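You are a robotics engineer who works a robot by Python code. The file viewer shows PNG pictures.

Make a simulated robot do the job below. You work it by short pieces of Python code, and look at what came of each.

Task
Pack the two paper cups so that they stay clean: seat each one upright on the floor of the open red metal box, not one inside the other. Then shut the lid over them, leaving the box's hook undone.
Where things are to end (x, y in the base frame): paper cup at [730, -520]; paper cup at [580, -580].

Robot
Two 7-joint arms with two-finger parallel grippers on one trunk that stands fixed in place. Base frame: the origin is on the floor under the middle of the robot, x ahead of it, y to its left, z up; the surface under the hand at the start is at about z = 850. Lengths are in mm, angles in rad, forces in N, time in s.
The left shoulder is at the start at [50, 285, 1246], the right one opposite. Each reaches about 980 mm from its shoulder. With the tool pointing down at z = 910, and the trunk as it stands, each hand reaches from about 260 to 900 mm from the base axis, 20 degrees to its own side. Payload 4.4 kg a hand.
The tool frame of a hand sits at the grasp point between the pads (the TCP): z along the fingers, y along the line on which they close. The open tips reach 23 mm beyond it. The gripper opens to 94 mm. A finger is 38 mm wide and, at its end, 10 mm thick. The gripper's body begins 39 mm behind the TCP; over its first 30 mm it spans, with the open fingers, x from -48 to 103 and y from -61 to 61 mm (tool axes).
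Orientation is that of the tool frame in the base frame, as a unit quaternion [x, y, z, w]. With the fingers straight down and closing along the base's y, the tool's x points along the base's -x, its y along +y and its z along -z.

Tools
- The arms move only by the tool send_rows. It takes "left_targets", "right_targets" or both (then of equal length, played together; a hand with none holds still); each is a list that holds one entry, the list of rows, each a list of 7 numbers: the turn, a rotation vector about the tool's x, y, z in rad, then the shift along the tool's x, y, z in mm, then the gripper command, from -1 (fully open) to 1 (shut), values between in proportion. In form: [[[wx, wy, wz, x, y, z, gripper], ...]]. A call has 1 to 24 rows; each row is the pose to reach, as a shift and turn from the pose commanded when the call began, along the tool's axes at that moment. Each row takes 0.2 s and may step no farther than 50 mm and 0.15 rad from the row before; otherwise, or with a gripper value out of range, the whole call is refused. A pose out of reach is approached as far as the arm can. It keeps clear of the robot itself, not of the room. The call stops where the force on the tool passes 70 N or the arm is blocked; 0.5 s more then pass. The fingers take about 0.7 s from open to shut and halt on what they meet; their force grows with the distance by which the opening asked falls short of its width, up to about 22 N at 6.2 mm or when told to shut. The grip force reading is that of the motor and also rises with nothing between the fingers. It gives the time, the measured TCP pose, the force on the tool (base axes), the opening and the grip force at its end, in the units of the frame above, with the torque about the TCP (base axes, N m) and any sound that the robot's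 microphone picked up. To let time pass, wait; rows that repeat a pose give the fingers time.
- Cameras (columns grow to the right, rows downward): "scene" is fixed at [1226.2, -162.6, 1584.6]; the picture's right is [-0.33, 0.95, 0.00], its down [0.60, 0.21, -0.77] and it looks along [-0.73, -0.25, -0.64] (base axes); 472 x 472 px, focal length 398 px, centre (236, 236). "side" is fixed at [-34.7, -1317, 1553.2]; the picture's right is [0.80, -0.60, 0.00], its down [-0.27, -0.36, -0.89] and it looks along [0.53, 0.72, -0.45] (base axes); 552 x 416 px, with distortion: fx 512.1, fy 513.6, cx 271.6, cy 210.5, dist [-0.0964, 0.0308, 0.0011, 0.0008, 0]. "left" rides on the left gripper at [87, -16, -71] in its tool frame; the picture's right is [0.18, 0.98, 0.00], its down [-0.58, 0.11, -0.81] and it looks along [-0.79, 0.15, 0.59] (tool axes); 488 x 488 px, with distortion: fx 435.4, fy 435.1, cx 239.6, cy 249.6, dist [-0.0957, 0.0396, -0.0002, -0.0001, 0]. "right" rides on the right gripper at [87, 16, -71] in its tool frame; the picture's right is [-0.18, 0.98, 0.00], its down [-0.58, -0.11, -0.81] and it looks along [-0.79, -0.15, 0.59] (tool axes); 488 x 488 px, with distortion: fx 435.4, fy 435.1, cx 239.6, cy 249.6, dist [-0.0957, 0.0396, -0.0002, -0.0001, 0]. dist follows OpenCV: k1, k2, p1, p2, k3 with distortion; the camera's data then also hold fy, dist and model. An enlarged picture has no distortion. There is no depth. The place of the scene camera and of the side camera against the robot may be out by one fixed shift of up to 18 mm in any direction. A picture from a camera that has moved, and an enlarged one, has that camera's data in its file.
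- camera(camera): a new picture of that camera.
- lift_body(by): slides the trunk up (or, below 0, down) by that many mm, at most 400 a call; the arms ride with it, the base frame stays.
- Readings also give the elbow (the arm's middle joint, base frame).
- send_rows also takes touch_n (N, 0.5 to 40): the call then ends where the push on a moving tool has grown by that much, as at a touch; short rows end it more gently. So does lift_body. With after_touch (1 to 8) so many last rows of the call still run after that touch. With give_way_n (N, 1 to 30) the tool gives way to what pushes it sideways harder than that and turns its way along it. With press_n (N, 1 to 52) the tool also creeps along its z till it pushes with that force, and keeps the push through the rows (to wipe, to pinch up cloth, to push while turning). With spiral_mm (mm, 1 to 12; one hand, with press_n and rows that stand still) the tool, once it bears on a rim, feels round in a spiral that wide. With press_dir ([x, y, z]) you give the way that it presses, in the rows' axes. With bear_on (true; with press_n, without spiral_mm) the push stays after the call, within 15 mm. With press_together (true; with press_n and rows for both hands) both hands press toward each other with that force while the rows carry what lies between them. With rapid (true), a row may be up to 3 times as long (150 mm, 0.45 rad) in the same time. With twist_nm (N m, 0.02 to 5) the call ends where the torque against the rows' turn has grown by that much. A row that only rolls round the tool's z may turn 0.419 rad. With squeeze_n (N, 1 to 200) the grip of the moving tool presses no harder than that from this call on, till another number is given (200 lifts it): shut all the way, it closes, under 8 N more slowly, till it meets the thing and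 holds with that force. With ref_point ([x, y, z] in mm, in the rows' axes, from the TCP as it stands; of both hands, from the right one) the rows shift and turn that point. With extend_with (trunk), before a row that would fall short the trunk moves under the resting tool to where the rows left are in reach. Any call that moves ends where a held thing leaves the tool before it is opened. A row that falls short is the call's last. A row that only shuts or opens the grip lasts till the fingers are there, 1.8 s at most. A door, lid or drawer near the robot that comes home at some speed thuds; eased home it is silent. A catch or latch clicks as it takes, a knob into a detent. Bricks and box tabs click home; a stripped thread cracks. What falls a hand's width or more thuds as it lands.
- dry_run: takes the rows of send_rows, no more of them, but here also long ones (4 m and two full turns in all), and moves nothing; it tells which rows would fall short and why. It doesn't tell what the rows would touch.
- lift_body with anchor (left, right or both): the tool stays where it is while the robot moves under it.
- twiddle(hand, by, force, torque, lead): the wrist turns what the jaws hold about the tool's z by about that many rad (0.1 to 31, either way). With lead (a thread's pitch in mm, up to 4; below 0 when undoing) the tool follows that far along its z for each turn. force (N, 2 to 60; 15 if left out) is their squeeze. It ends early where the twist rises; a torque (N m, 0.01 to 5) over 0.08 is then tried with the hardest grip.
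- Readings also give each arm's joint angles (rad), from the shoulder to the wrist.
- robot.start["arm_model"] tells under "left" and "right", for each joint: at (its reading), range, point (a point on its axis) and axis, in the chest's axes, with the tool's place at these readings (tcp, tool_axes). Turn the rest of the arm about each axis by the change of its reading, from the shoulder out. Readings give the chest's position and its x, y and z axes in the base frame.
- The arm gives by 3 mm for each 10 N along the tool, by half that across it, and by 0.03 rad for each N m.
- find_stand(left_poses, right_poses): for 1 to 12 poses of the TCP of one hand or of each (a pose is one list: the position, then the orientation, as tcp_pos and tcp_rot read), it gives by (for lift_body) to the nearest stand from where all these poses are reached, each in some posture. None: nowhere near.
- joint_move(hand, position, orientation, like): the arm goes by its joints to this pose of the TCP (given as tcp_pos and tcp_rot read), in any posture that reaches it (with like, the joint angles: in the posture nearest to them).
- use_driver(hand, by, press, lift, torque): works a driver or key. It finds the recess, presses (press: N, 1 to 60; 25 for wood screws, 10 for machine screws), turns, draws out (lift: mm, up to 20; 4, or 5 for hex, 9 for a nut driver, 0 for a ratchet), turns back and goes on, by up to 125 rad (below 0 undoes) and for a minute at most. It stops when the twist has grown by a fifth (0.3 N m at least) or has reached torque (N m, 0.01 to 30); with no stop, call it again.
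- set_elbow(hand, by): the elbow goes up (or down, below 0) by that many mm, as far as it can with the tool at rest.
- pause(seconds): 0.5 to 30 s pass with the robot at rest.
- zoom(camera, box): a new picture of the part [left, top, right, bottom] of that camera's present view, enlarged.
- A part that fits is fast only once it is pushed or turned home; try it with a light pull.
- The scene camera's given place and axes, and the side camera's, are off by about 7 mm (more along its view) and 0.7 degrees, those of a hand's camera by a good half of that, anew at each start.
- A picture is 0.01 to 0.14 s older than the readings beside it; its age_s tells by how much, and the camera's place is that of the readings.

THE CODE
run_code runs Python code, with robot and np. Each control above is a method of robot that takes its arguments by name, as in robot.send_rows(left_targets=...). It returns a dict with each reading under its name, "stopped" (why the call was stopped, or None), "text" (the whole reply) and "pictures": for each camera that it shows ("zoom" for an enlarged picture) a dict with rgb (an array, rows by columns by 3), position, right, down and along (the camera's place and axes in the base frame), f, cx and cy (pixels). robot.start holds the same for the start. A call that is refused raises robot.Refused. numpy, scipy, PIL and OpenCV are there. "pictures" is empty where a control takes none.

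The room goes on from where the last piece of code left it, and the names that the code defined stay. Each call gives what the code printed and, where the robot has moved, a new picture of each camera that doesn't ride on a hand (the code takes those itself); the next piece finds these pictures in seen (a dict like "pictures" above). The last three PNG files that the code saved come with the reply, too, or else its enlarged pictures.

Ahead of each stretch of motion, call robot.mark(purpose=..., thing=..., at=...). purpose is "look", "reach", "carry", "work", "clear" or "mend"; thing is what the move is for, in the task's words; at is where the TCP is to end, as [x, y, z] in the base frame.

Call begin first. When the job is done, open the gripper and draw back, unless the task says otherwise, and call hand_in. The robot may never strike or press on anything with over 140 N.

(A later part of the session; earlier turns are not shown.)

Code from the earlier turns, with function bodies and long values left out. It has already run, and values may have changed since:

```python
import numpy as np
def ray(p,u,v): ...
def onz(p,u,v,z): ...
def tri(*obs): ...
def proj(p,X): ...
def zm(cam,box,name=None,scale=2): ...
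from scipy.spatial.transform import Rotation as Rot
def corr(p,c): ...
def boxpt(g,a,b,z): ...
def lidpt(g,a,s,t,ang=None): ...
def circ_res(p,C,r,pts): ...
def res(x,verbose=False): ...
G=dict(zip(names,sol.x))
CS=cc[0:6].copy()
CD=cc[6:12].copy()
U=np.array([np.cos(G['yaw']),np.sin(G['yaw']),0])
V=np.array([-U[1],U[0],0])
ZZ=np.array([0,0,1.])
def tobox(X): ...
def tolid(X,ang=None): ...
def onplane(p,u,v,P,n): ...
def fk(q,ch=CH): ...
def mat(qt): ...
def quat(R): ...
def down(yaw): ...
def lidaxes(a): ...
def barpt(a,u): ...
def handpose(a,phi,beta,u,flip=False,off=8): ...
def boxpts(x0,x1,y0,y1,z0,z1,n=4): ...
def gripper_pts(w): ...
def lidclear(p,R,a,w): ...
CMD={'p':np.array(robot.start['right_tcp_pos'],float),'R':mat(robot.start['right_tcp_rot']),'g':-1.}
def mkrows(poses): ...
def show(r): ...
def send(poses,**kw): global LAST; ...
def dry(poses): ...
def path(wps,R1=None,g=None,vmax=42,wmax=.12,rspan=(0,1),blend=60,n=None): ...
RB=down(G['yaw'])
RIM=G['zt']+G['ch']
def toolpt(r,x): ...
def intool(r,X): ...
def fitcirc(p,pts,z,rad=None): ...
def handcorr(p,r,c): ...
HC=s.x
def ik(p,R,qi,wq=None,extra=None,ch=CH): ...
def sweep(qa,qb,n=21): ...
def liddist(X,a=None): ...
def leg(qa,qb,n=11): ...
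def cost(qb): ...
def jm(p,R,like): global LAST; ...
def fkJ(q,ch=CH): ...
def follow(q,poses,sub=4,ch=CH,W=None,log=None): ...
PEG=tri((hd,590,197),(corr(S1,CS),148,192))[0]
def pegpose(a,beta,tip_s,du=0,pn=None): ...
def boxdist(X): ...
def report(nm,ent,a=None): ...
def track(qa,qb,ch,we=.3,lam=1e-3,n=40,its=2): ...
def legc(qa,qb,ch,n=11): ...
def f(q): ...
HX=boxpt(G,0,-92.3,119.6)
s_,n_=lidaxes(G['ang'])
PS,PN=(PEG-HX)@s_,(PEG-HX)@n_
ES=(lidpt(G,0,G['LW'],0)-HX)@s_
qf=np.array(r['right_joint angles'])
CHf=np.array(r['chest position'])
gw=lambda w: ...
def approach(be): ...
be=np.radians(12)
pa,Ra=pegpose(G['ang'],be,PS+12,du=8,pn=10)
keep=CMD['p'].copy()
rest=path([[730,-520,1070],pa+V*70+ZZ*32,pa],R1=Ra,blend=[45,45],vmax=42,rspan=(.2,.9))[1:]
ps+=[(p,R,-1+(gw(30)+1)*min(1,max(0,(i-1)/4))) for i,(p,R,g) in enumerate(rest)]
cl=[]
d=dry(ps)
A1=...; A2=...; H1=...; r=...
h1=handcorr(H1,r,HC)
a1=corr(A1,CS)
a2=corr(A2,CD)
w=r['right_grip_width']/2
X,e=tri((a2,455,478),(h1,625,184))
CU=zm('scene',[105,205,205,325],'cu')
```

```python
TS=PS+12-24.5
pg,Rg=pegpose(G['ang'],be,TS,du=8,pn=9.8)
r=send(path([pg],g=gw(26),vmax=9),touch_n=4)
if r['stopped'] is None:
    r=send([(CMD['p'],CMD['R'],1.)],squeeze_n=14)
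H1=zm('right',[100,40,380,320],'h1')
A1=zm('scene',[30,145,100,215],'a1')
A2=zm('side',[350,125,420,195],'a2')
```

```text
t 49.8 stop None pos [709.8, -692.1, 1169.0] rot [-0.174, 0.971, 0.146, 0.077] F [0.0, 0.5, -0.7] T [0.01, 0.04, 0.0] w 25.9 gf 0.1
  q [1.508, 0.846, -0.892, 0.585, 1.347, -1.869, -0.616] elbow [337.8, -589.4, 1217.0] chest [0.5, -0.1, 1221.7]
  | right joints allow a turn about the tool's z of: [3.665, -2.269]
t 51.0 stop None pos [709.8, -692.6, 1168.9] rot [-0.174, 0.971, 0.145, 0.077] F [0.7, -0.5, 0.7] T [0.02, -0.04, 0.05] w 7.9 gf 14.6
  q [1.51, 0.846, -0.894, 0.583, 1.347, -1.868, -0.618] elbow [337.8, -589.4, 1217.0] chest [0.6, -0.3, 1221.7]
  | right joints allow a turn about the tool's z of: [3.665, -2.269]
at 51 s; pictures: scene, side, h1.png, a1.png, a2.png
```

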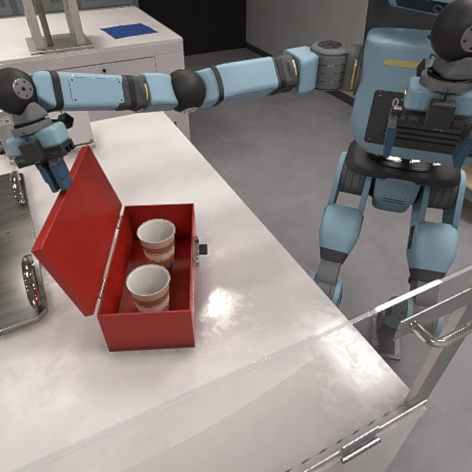

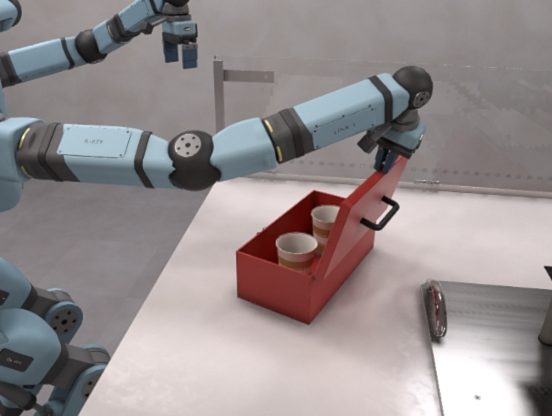

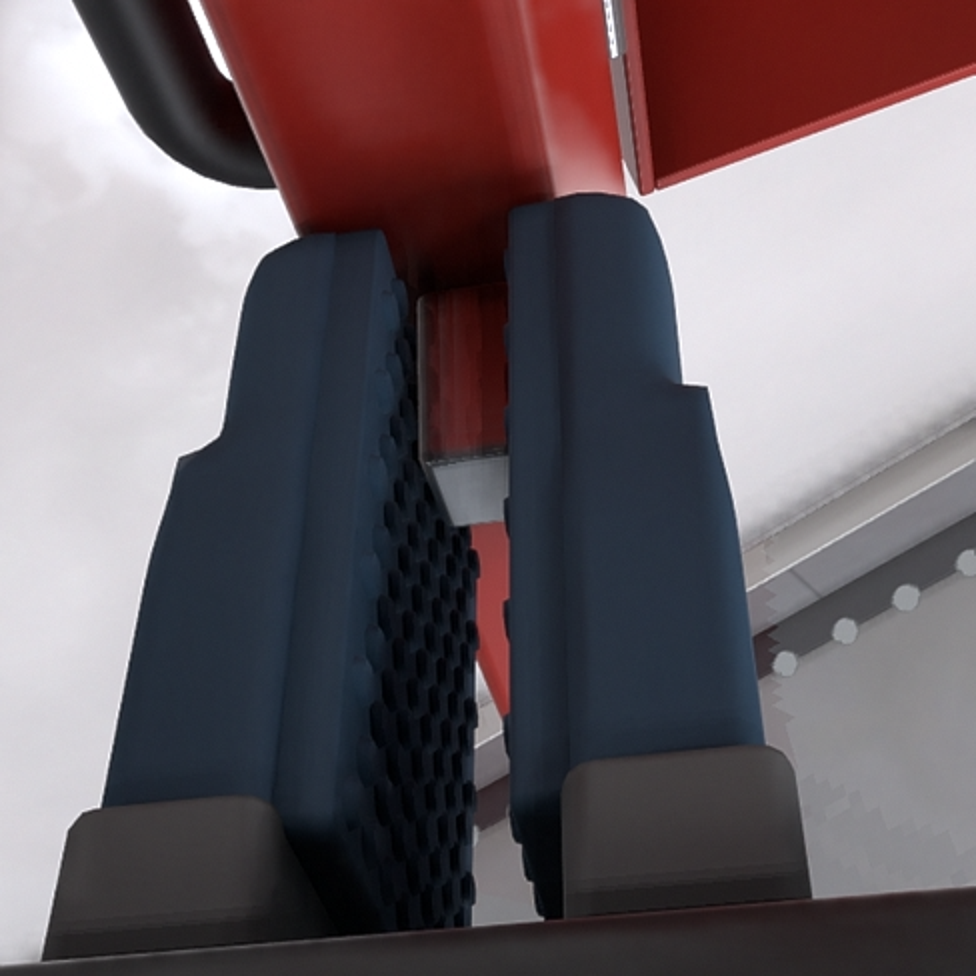

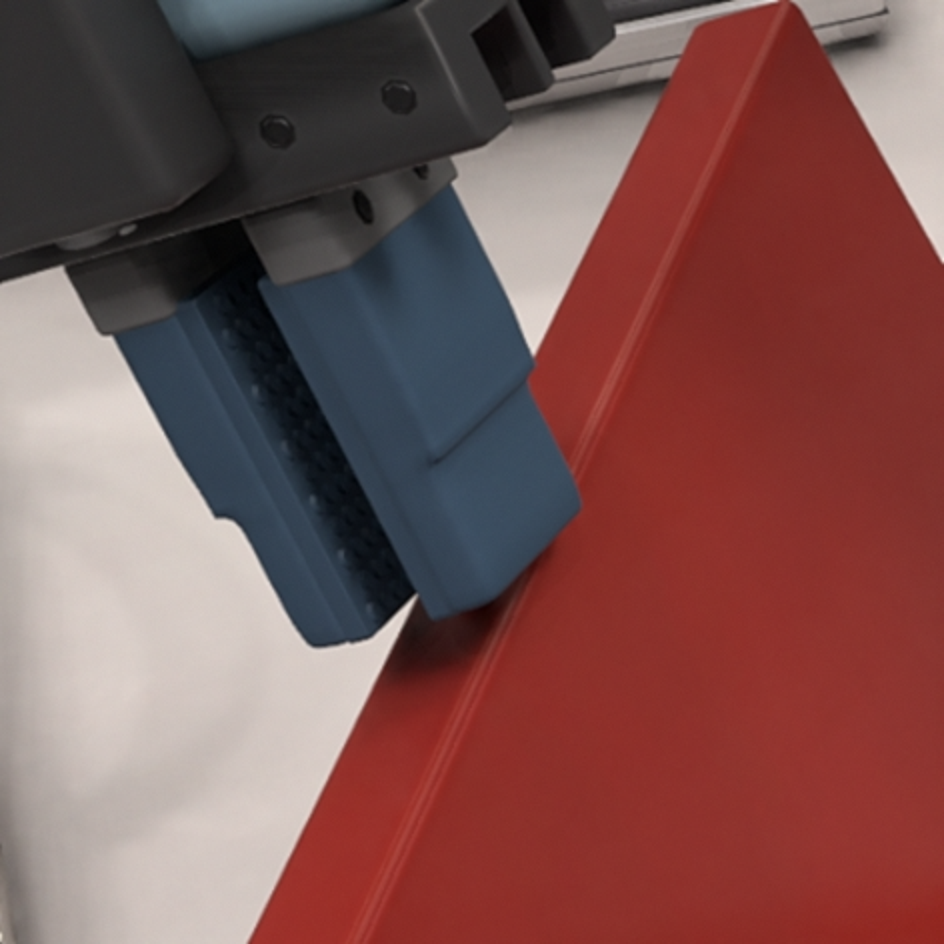

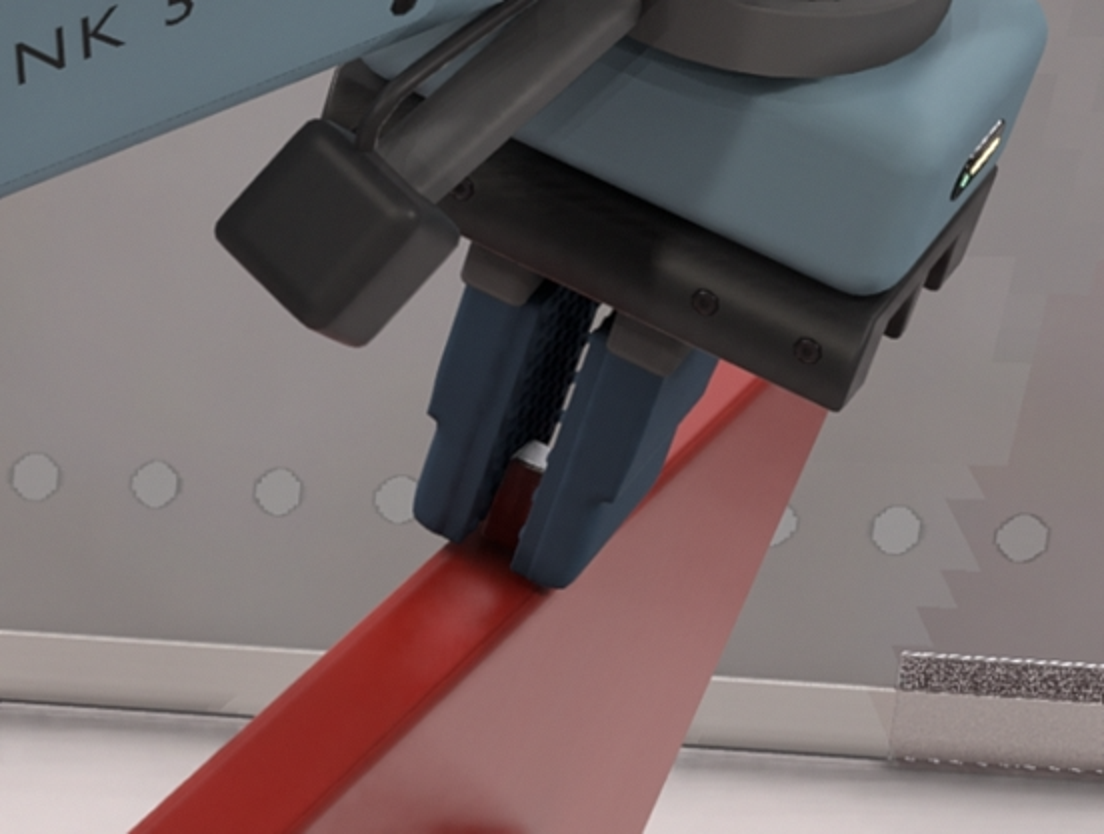

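```python
def arc(a0,a1,wmax=.1,ts=None,pn=9.8):
    ts=TS if ts is None else ts
    for N in range(1,40):
        k=np.arange(N)+.5;v=np.minimum(1,np.minimum(k,N-k)/2.2);f=np.cumsum(v)/v.sum()
        if np.diff(np.r_[0,f]).max()*abs(a1-a0)<=wmax:break
    return [pegpose(a0+(a1-a0)*x,be,ts,du=8,pn=pn)+(1.,) for x in f]
robot.mark(purpose='work',thing='lid',at=[float(x) for x in pegpose(0,be,TS,du=8,pn=9.8)[0]])
a1_=np.radians(55)
r=send(arc(G['ang'],a1_))
s,n=lidaxes(a1_);F=np.array(r['right_wrist_force']);print('F u,s,n',F@U,F@s,F@n,'err',((np.array(r['right_tcp_pos'])-CMD['p'])@np.c_[U,s,n]).round(1))
H1=zm('right',[100,40,380,320],'h1')
```

```text
t 53.6 stop None pos [646.9, -531.9, 1145.9] rot [-0.212, 0.925, -0.273, 0.155] F [-1.1, 1.1, -1.3] T [0.17, 0.04, 0.03] w 7.9 gf 14.6
  q [1.274, 1.114, -1.059, 1.731, 0.846, -1.682, 0.0] elbow [245.3, -655.5, 1174.9] chest [0.0, -0.2, 1225.5]
  | right joints allow a turn about the tool's z of: [4.538, -3.142]
F u,s,n -0.6047182591210022 -0.24279716692091652 -1.9197305443266879 err [ 0.3 -0.1 -0.4]
at 54 s; pictures: scene, side, h1.png
```

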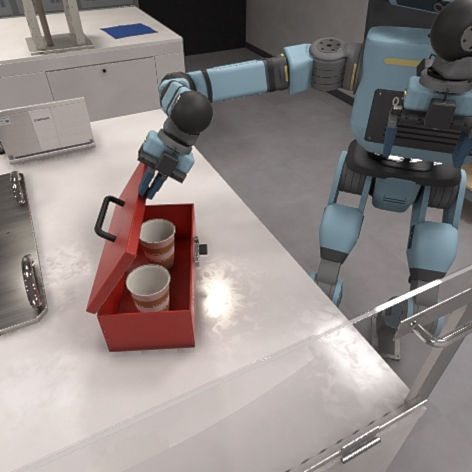

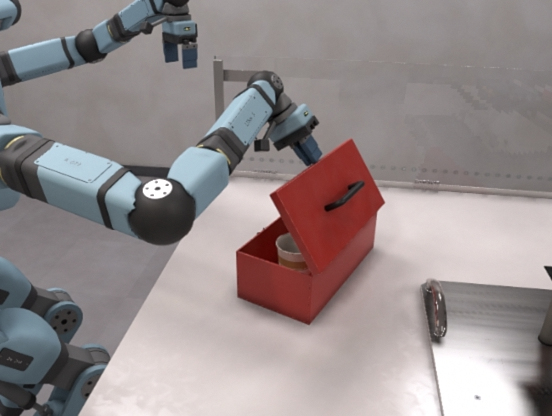

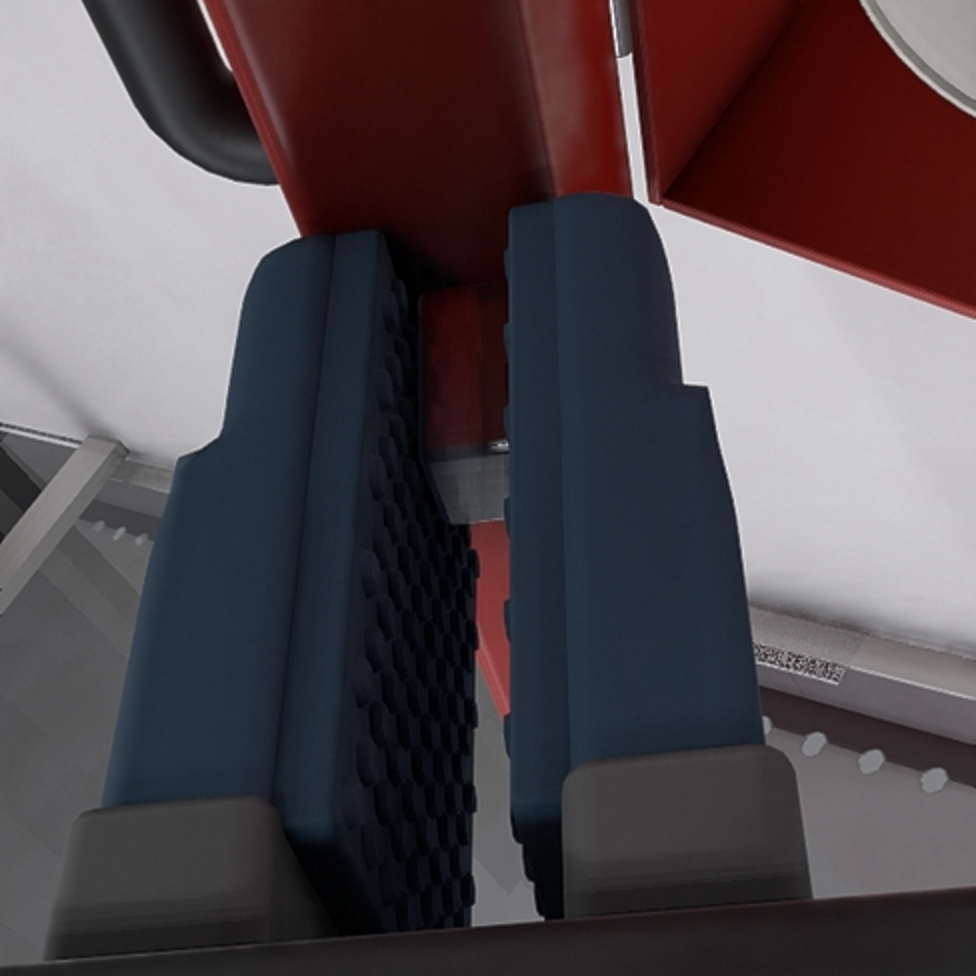

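```python
a2_=np.radians(4)
ps=arc(a1_,a2_);log=[]
q,w=follow(r['right_joint angles'],ps+[pegpose(-.02,be,TS,du=8,pn=9.8)],ch=np.array(r['chest position']),log=log);report('end',log[-1],0)
d=dry(ps+[pegpose(-.02,be,TS,du=8,pn=9.8)+(1.,)])
if 'every row' in d['text'] and w<1:
    r=send(ps)
    s,n=lidaxes(a2_);F=np.array(r['right_wrist_force']);print('F u,s,n',F@U,F@s,F@n)
    if r['stopped'] is None and np.linalg.norm(F)<10:
        r=send([pegpose(np.radians(a),be,TS,du=8,pn=9.8)+(1.,) for a in (3,2,1.2,.6,0,-.5,-1,-1.5)],touch_n=4)
H1=zm('right',[0,0,488,488],'h1')
A1=zm('scene',[150,195,270,315],'a1')
A2=zm('side',[215,175,395,335],'a2')
```

```text
end [ 1.08  0.93 -1.57  1.83 -0.3  -1.92  0.31] elbow [ 286. -610. 1100.] forearm-lid 93.0 forearm-box 112.0
every row is in reach
t 56.3 stop None pos [610.3, -442.6, 996.1] rot [-0.209, 0.702, -0.649, 0.204] F [-2.2, 2.2, -1.9] T [0.22, 0.04, -0.12] w 7.9 gf 14.9
  q [1.098, 0.951, -1.517, 1.874, -0.204, -1.904, 0.288] elbow [280.6, -613.7, 1106.5] chest [-0.4, -0.2, 1225.2]
  | right joints allow a turn about the tool's z of: [3.665, -3.84]
F u,s,n -1.2094365182420044 2.727056794774116 -2.0953339940016686
t 58.3 stop None pos [610.8, -442.3, 978.9] rot [0.206, -0.669, 0.683, -0.209] F [-0.2, -0.4, 3.1] T [0.2, 0.01, 0.01] w 8.0 gf 14.9
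  q [1.077, 0.929, -1.564, 1.827, -0.309, -1.923, 0.302] elbow [287.3, -611.1, 1098.3] chest [-0.7, -0.1, 1225.3]
  | right joints allow a turn about the tool's z of: [3.491, -3.84]
at 58 s; pictures: scene, side, h1.png, a1.png, a2.png
```

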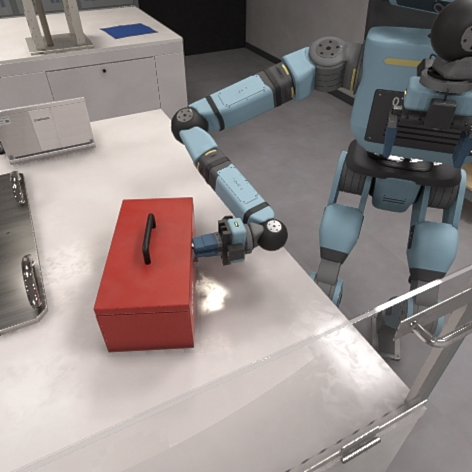

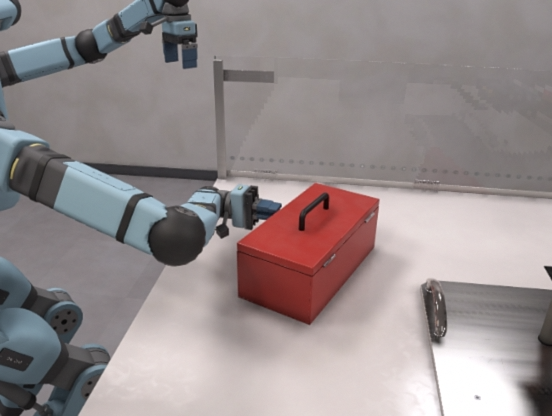

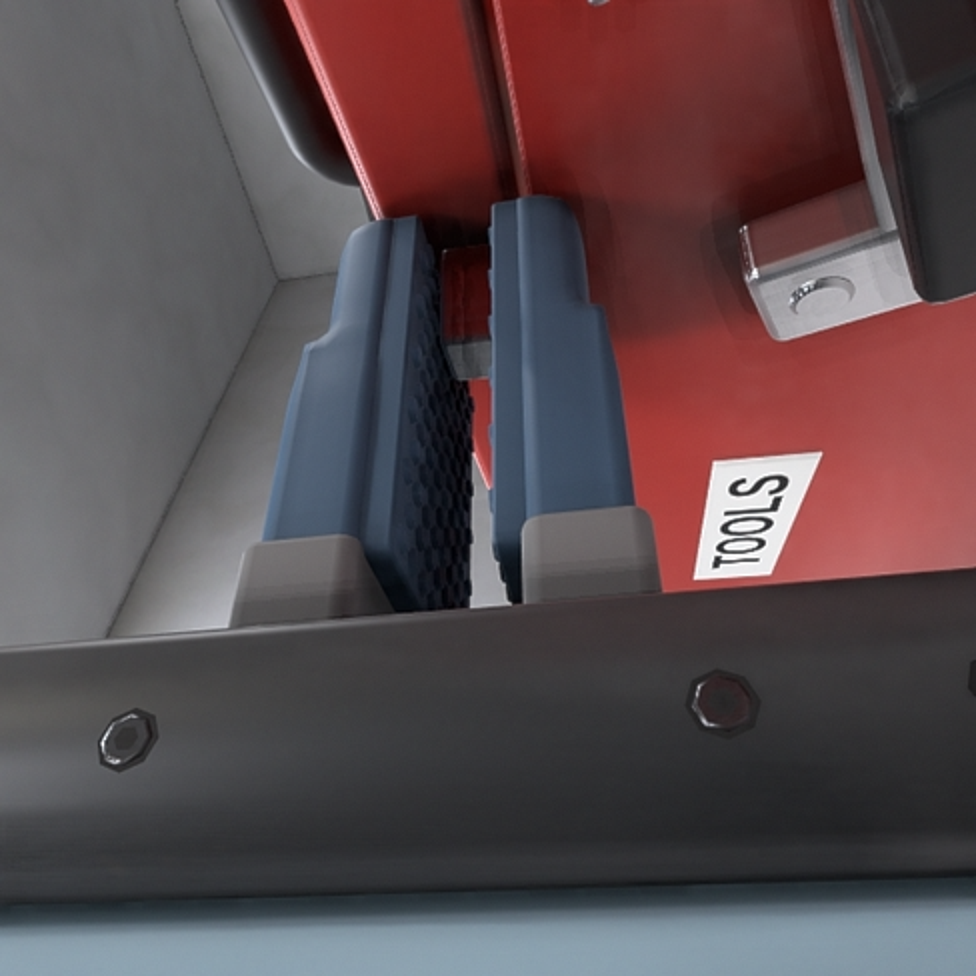

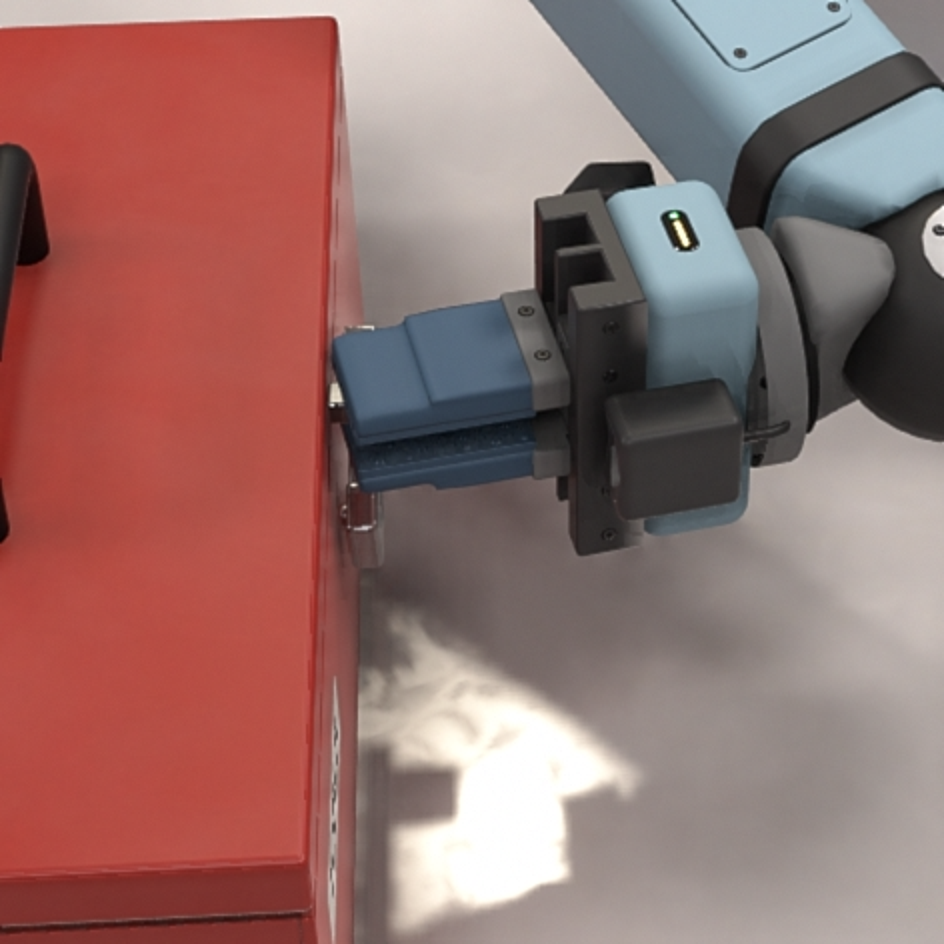

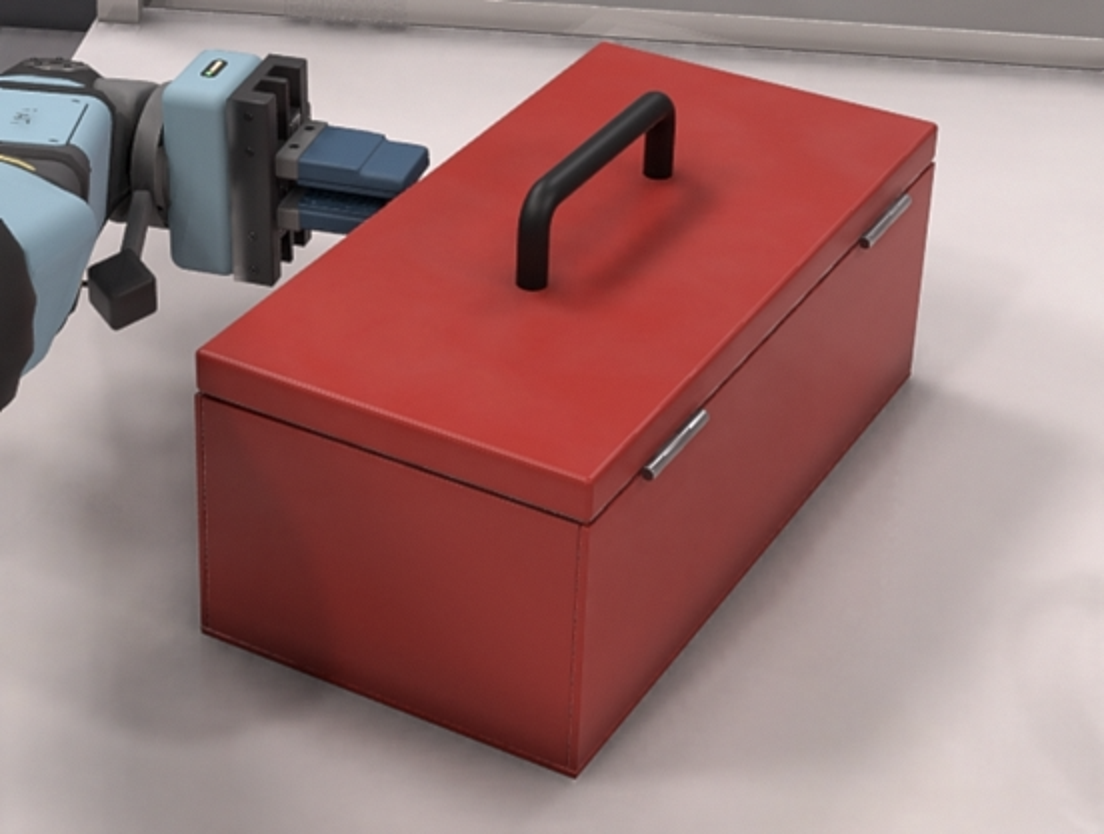

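```python
p0=CMD['p'].copy();R0_=CMD['R']
pe=p0+V*70-U*20+ZZ*110
Re=pegpose(np.radians(20),be,TS)[1]
rest=path([p0+V*55-U*10+ZZ*4,pe],R1=Re,blend=30,vmax=32,rspan=(.3,1))
n=len(rest)
ps=[(p,R,gw(22) if i<3 else max(-1,gw(22)-(i-2)*.8)) for i,(p,R,g) in enumerate(rest)]
log=[];q,w=follow(r['right_joint angles'],ps,ch=np.array(r['chest position']),log=log)
print(w,[round(l[0][5],2) for l in log],[(tobox(p).tolist(),round(g,2)) for p,R,g in ps]);d=dry(ps)
if 'every row' in d['text'] and w<1:
    robot.mark(purpose='clear',thing='lid',at=[float(x) for x in pe])
    r=send([(p0,R0_,gw(22))],squeeze_n=200)
    if r['right_grip_width']>14:
        r=send(ps)
    A1=zm('scene',[80,180,260,360],'a1')
    A2=zm('side',[215,175,395,335],'a2')
    H1=zm('right',[0,0,488,488],'h1')
```

```text
2.1830019168207564e-11 [np.float64(-1.94), np.float64(-1.98), np.float64(-1.99), np.float64(-2.01), np.float64(-2.01), np.float64(-2.01), np.float64(-2.01), np.float64(-2.01)] [([2.1, 119.7, 124.4], 0.53), ([-1.1, 137.5, 125.7], 0.53), ([-6.0, 161.7, 134.3], 0.53), ([-9.6, 172.9, 157.6], -0.27), ([-12.1, 176.7, 183.9], -1), ([-14.5, 180.4, 210.1], -1), ([-16.2, 182.9, 228.0], -1), ([-16.8, 183.7, 234.0], -1)]
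every row is in reach
t 59.1 stop None pos [610.8, -442.4, 978.6] rot [0.206, -0.666, 0.686, -0.21] F [-0.3, 0.8, 0.1] T [-0.02, 0.0, -0.03] w 22.0 gf 0.1
  q [1.077, 0.927, -1.567, 1.824, -0.316, -1.927, 0.302] elbow [286.7, -608.9, 1096.4] chest [-0.6, -0.1, 1225.2]
  | right joints allow a turn about the tool's z of: [3.491, -3.84]
t 61.1 stop None pos [565.0, -386.3, 1088.6] rot [-0.216, 0.789, -0.542, 0.194] F [0.1, 0.4, 0.2] T [0.03, -0.02, 0.01] w 94.1 gf 0.0
  q [0.6, 0.661, -0.593, 2.121, -0.398, -2.012, -0.353] elbow [254.3, -537.1, 952.6] chest [-0.2, 0.5, 1221.0]
  | right joints allow a turn about the tool's z of: [3.491, -2.618]
at 61 s; pictures: scene, side, a1.png, a2.png, h1.png
```

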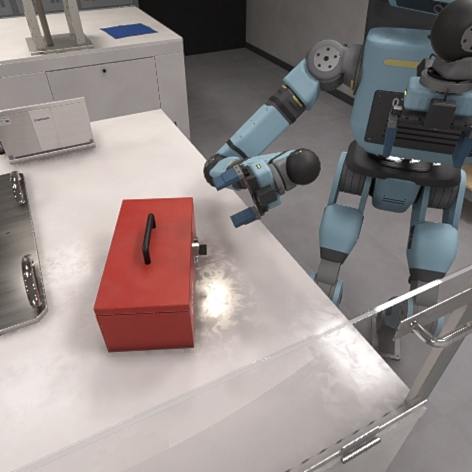

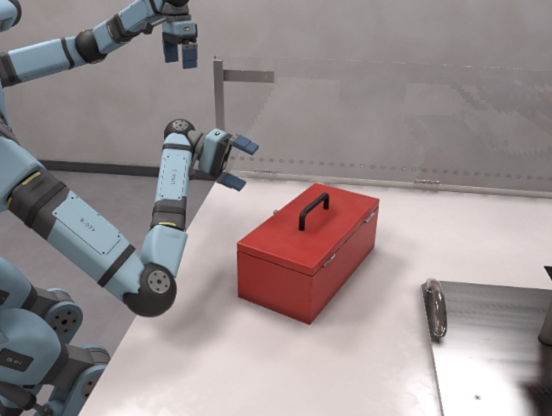

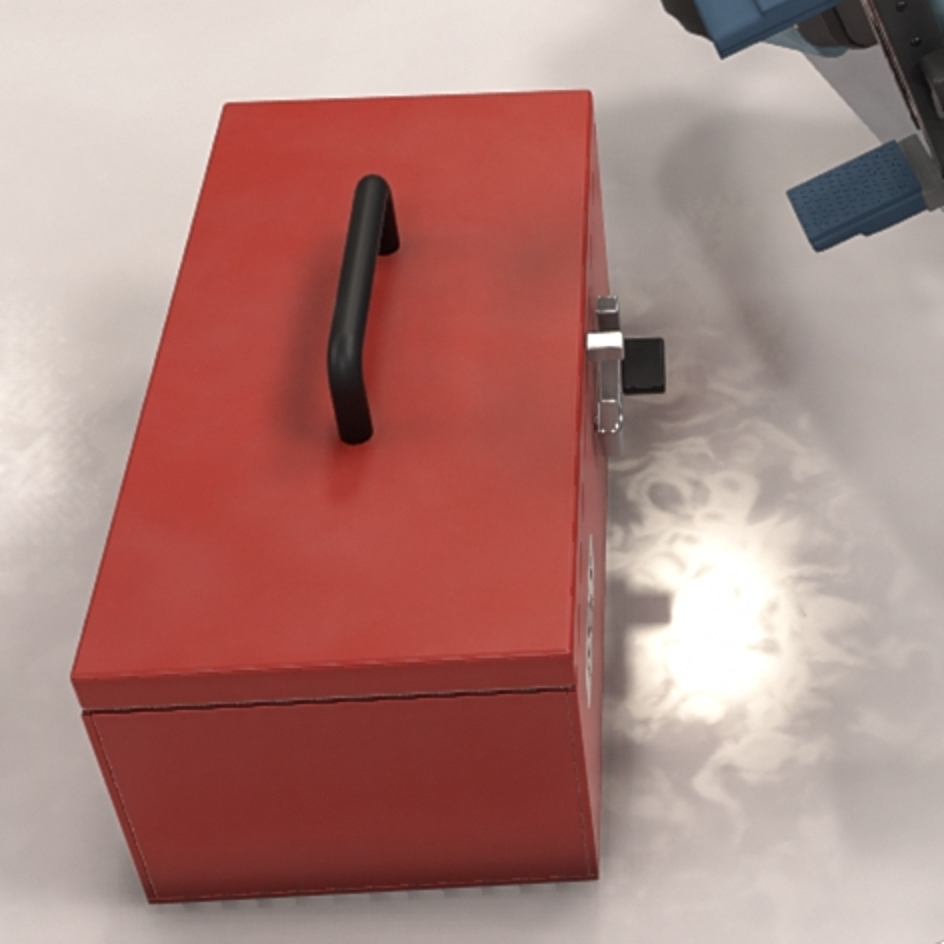

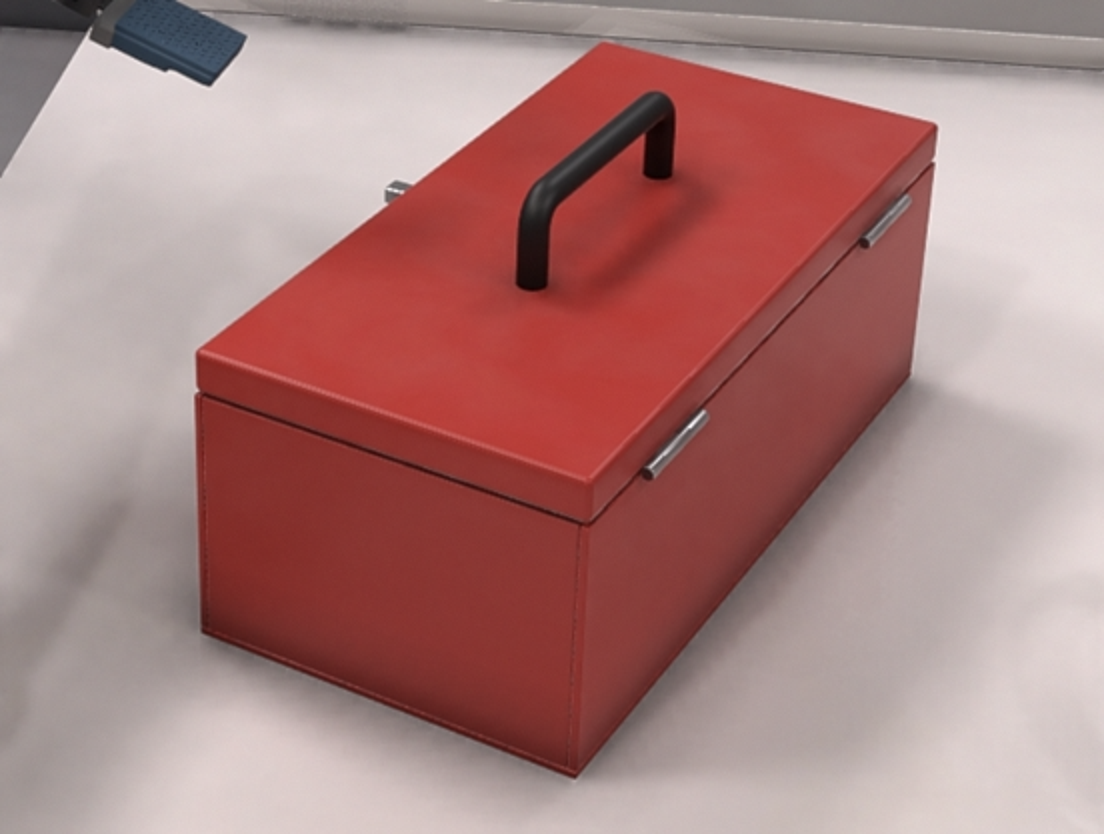

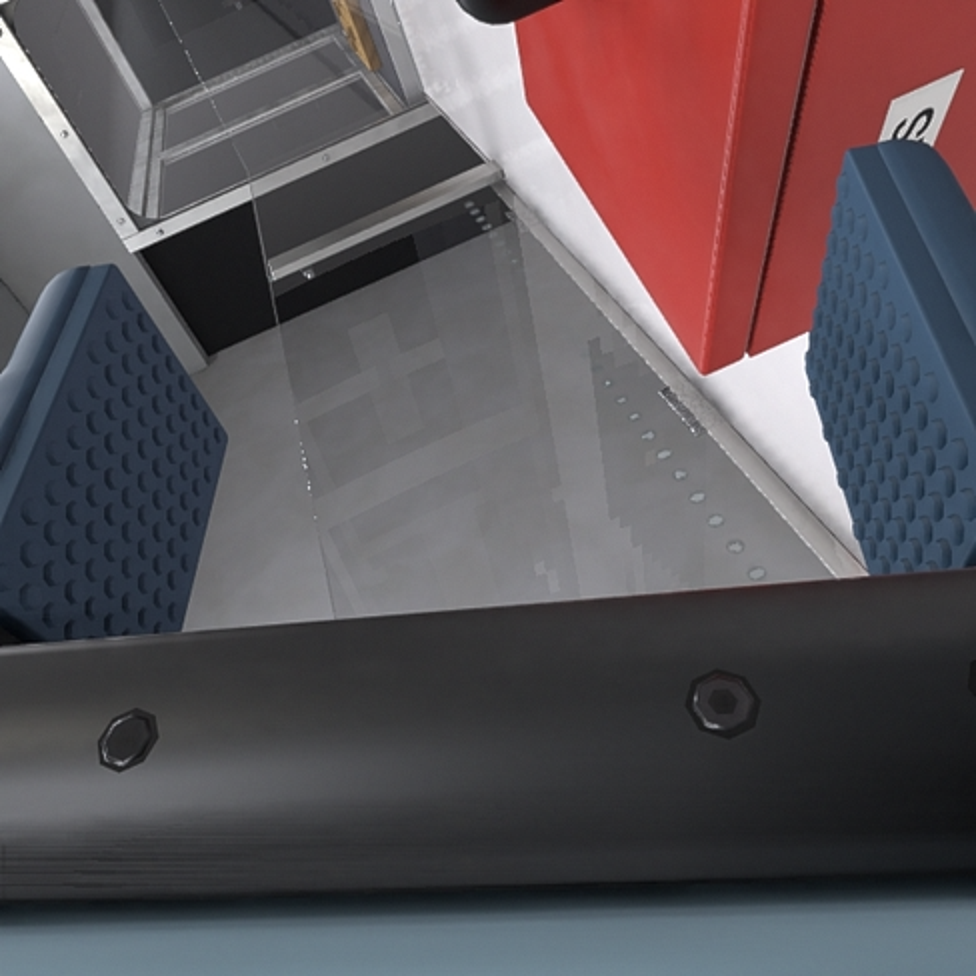

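```python
cu=corr(CU,CS)
print('cup 1',fitcirc(cu,[(333,220),(385,142),(500,110),(600,142),(630,195),(570,273),(460,298),(365,272)],RIM+4))
print('cup 2',fitcirc(cu,[(250,610),(305,511),(440,467),(550,503),(585,575),(520,680),(390,714),(285,681)],RIM+4))
a1=corr(A1,CS);a2=corr(A2,CD)
print('box feet',tobox(onz(a1,598,879,G['zt'])),tobox(onz(a1,149,902,G['zt'])),tobox(onz(a2,577,777,G['zt'])),'start',G['L']/2,G['W']/2)
```

```text
cup 1 (array([ 580.1, -578.4,   45.1]), np.float64(1.3))
cup 2 (array([ 731.5, -519.7,   44.8]), np.float64(1.3))
box feet [180.5  86.9   0. ] [179.6 -91.6   0. ] [-177.4  -90.6    0. ] start 178.74087005835528 88.98048782366236
at 61 s; pictures: none, as the robot has not moved
```

Request:
hand_in()

```text
Handed in.
```

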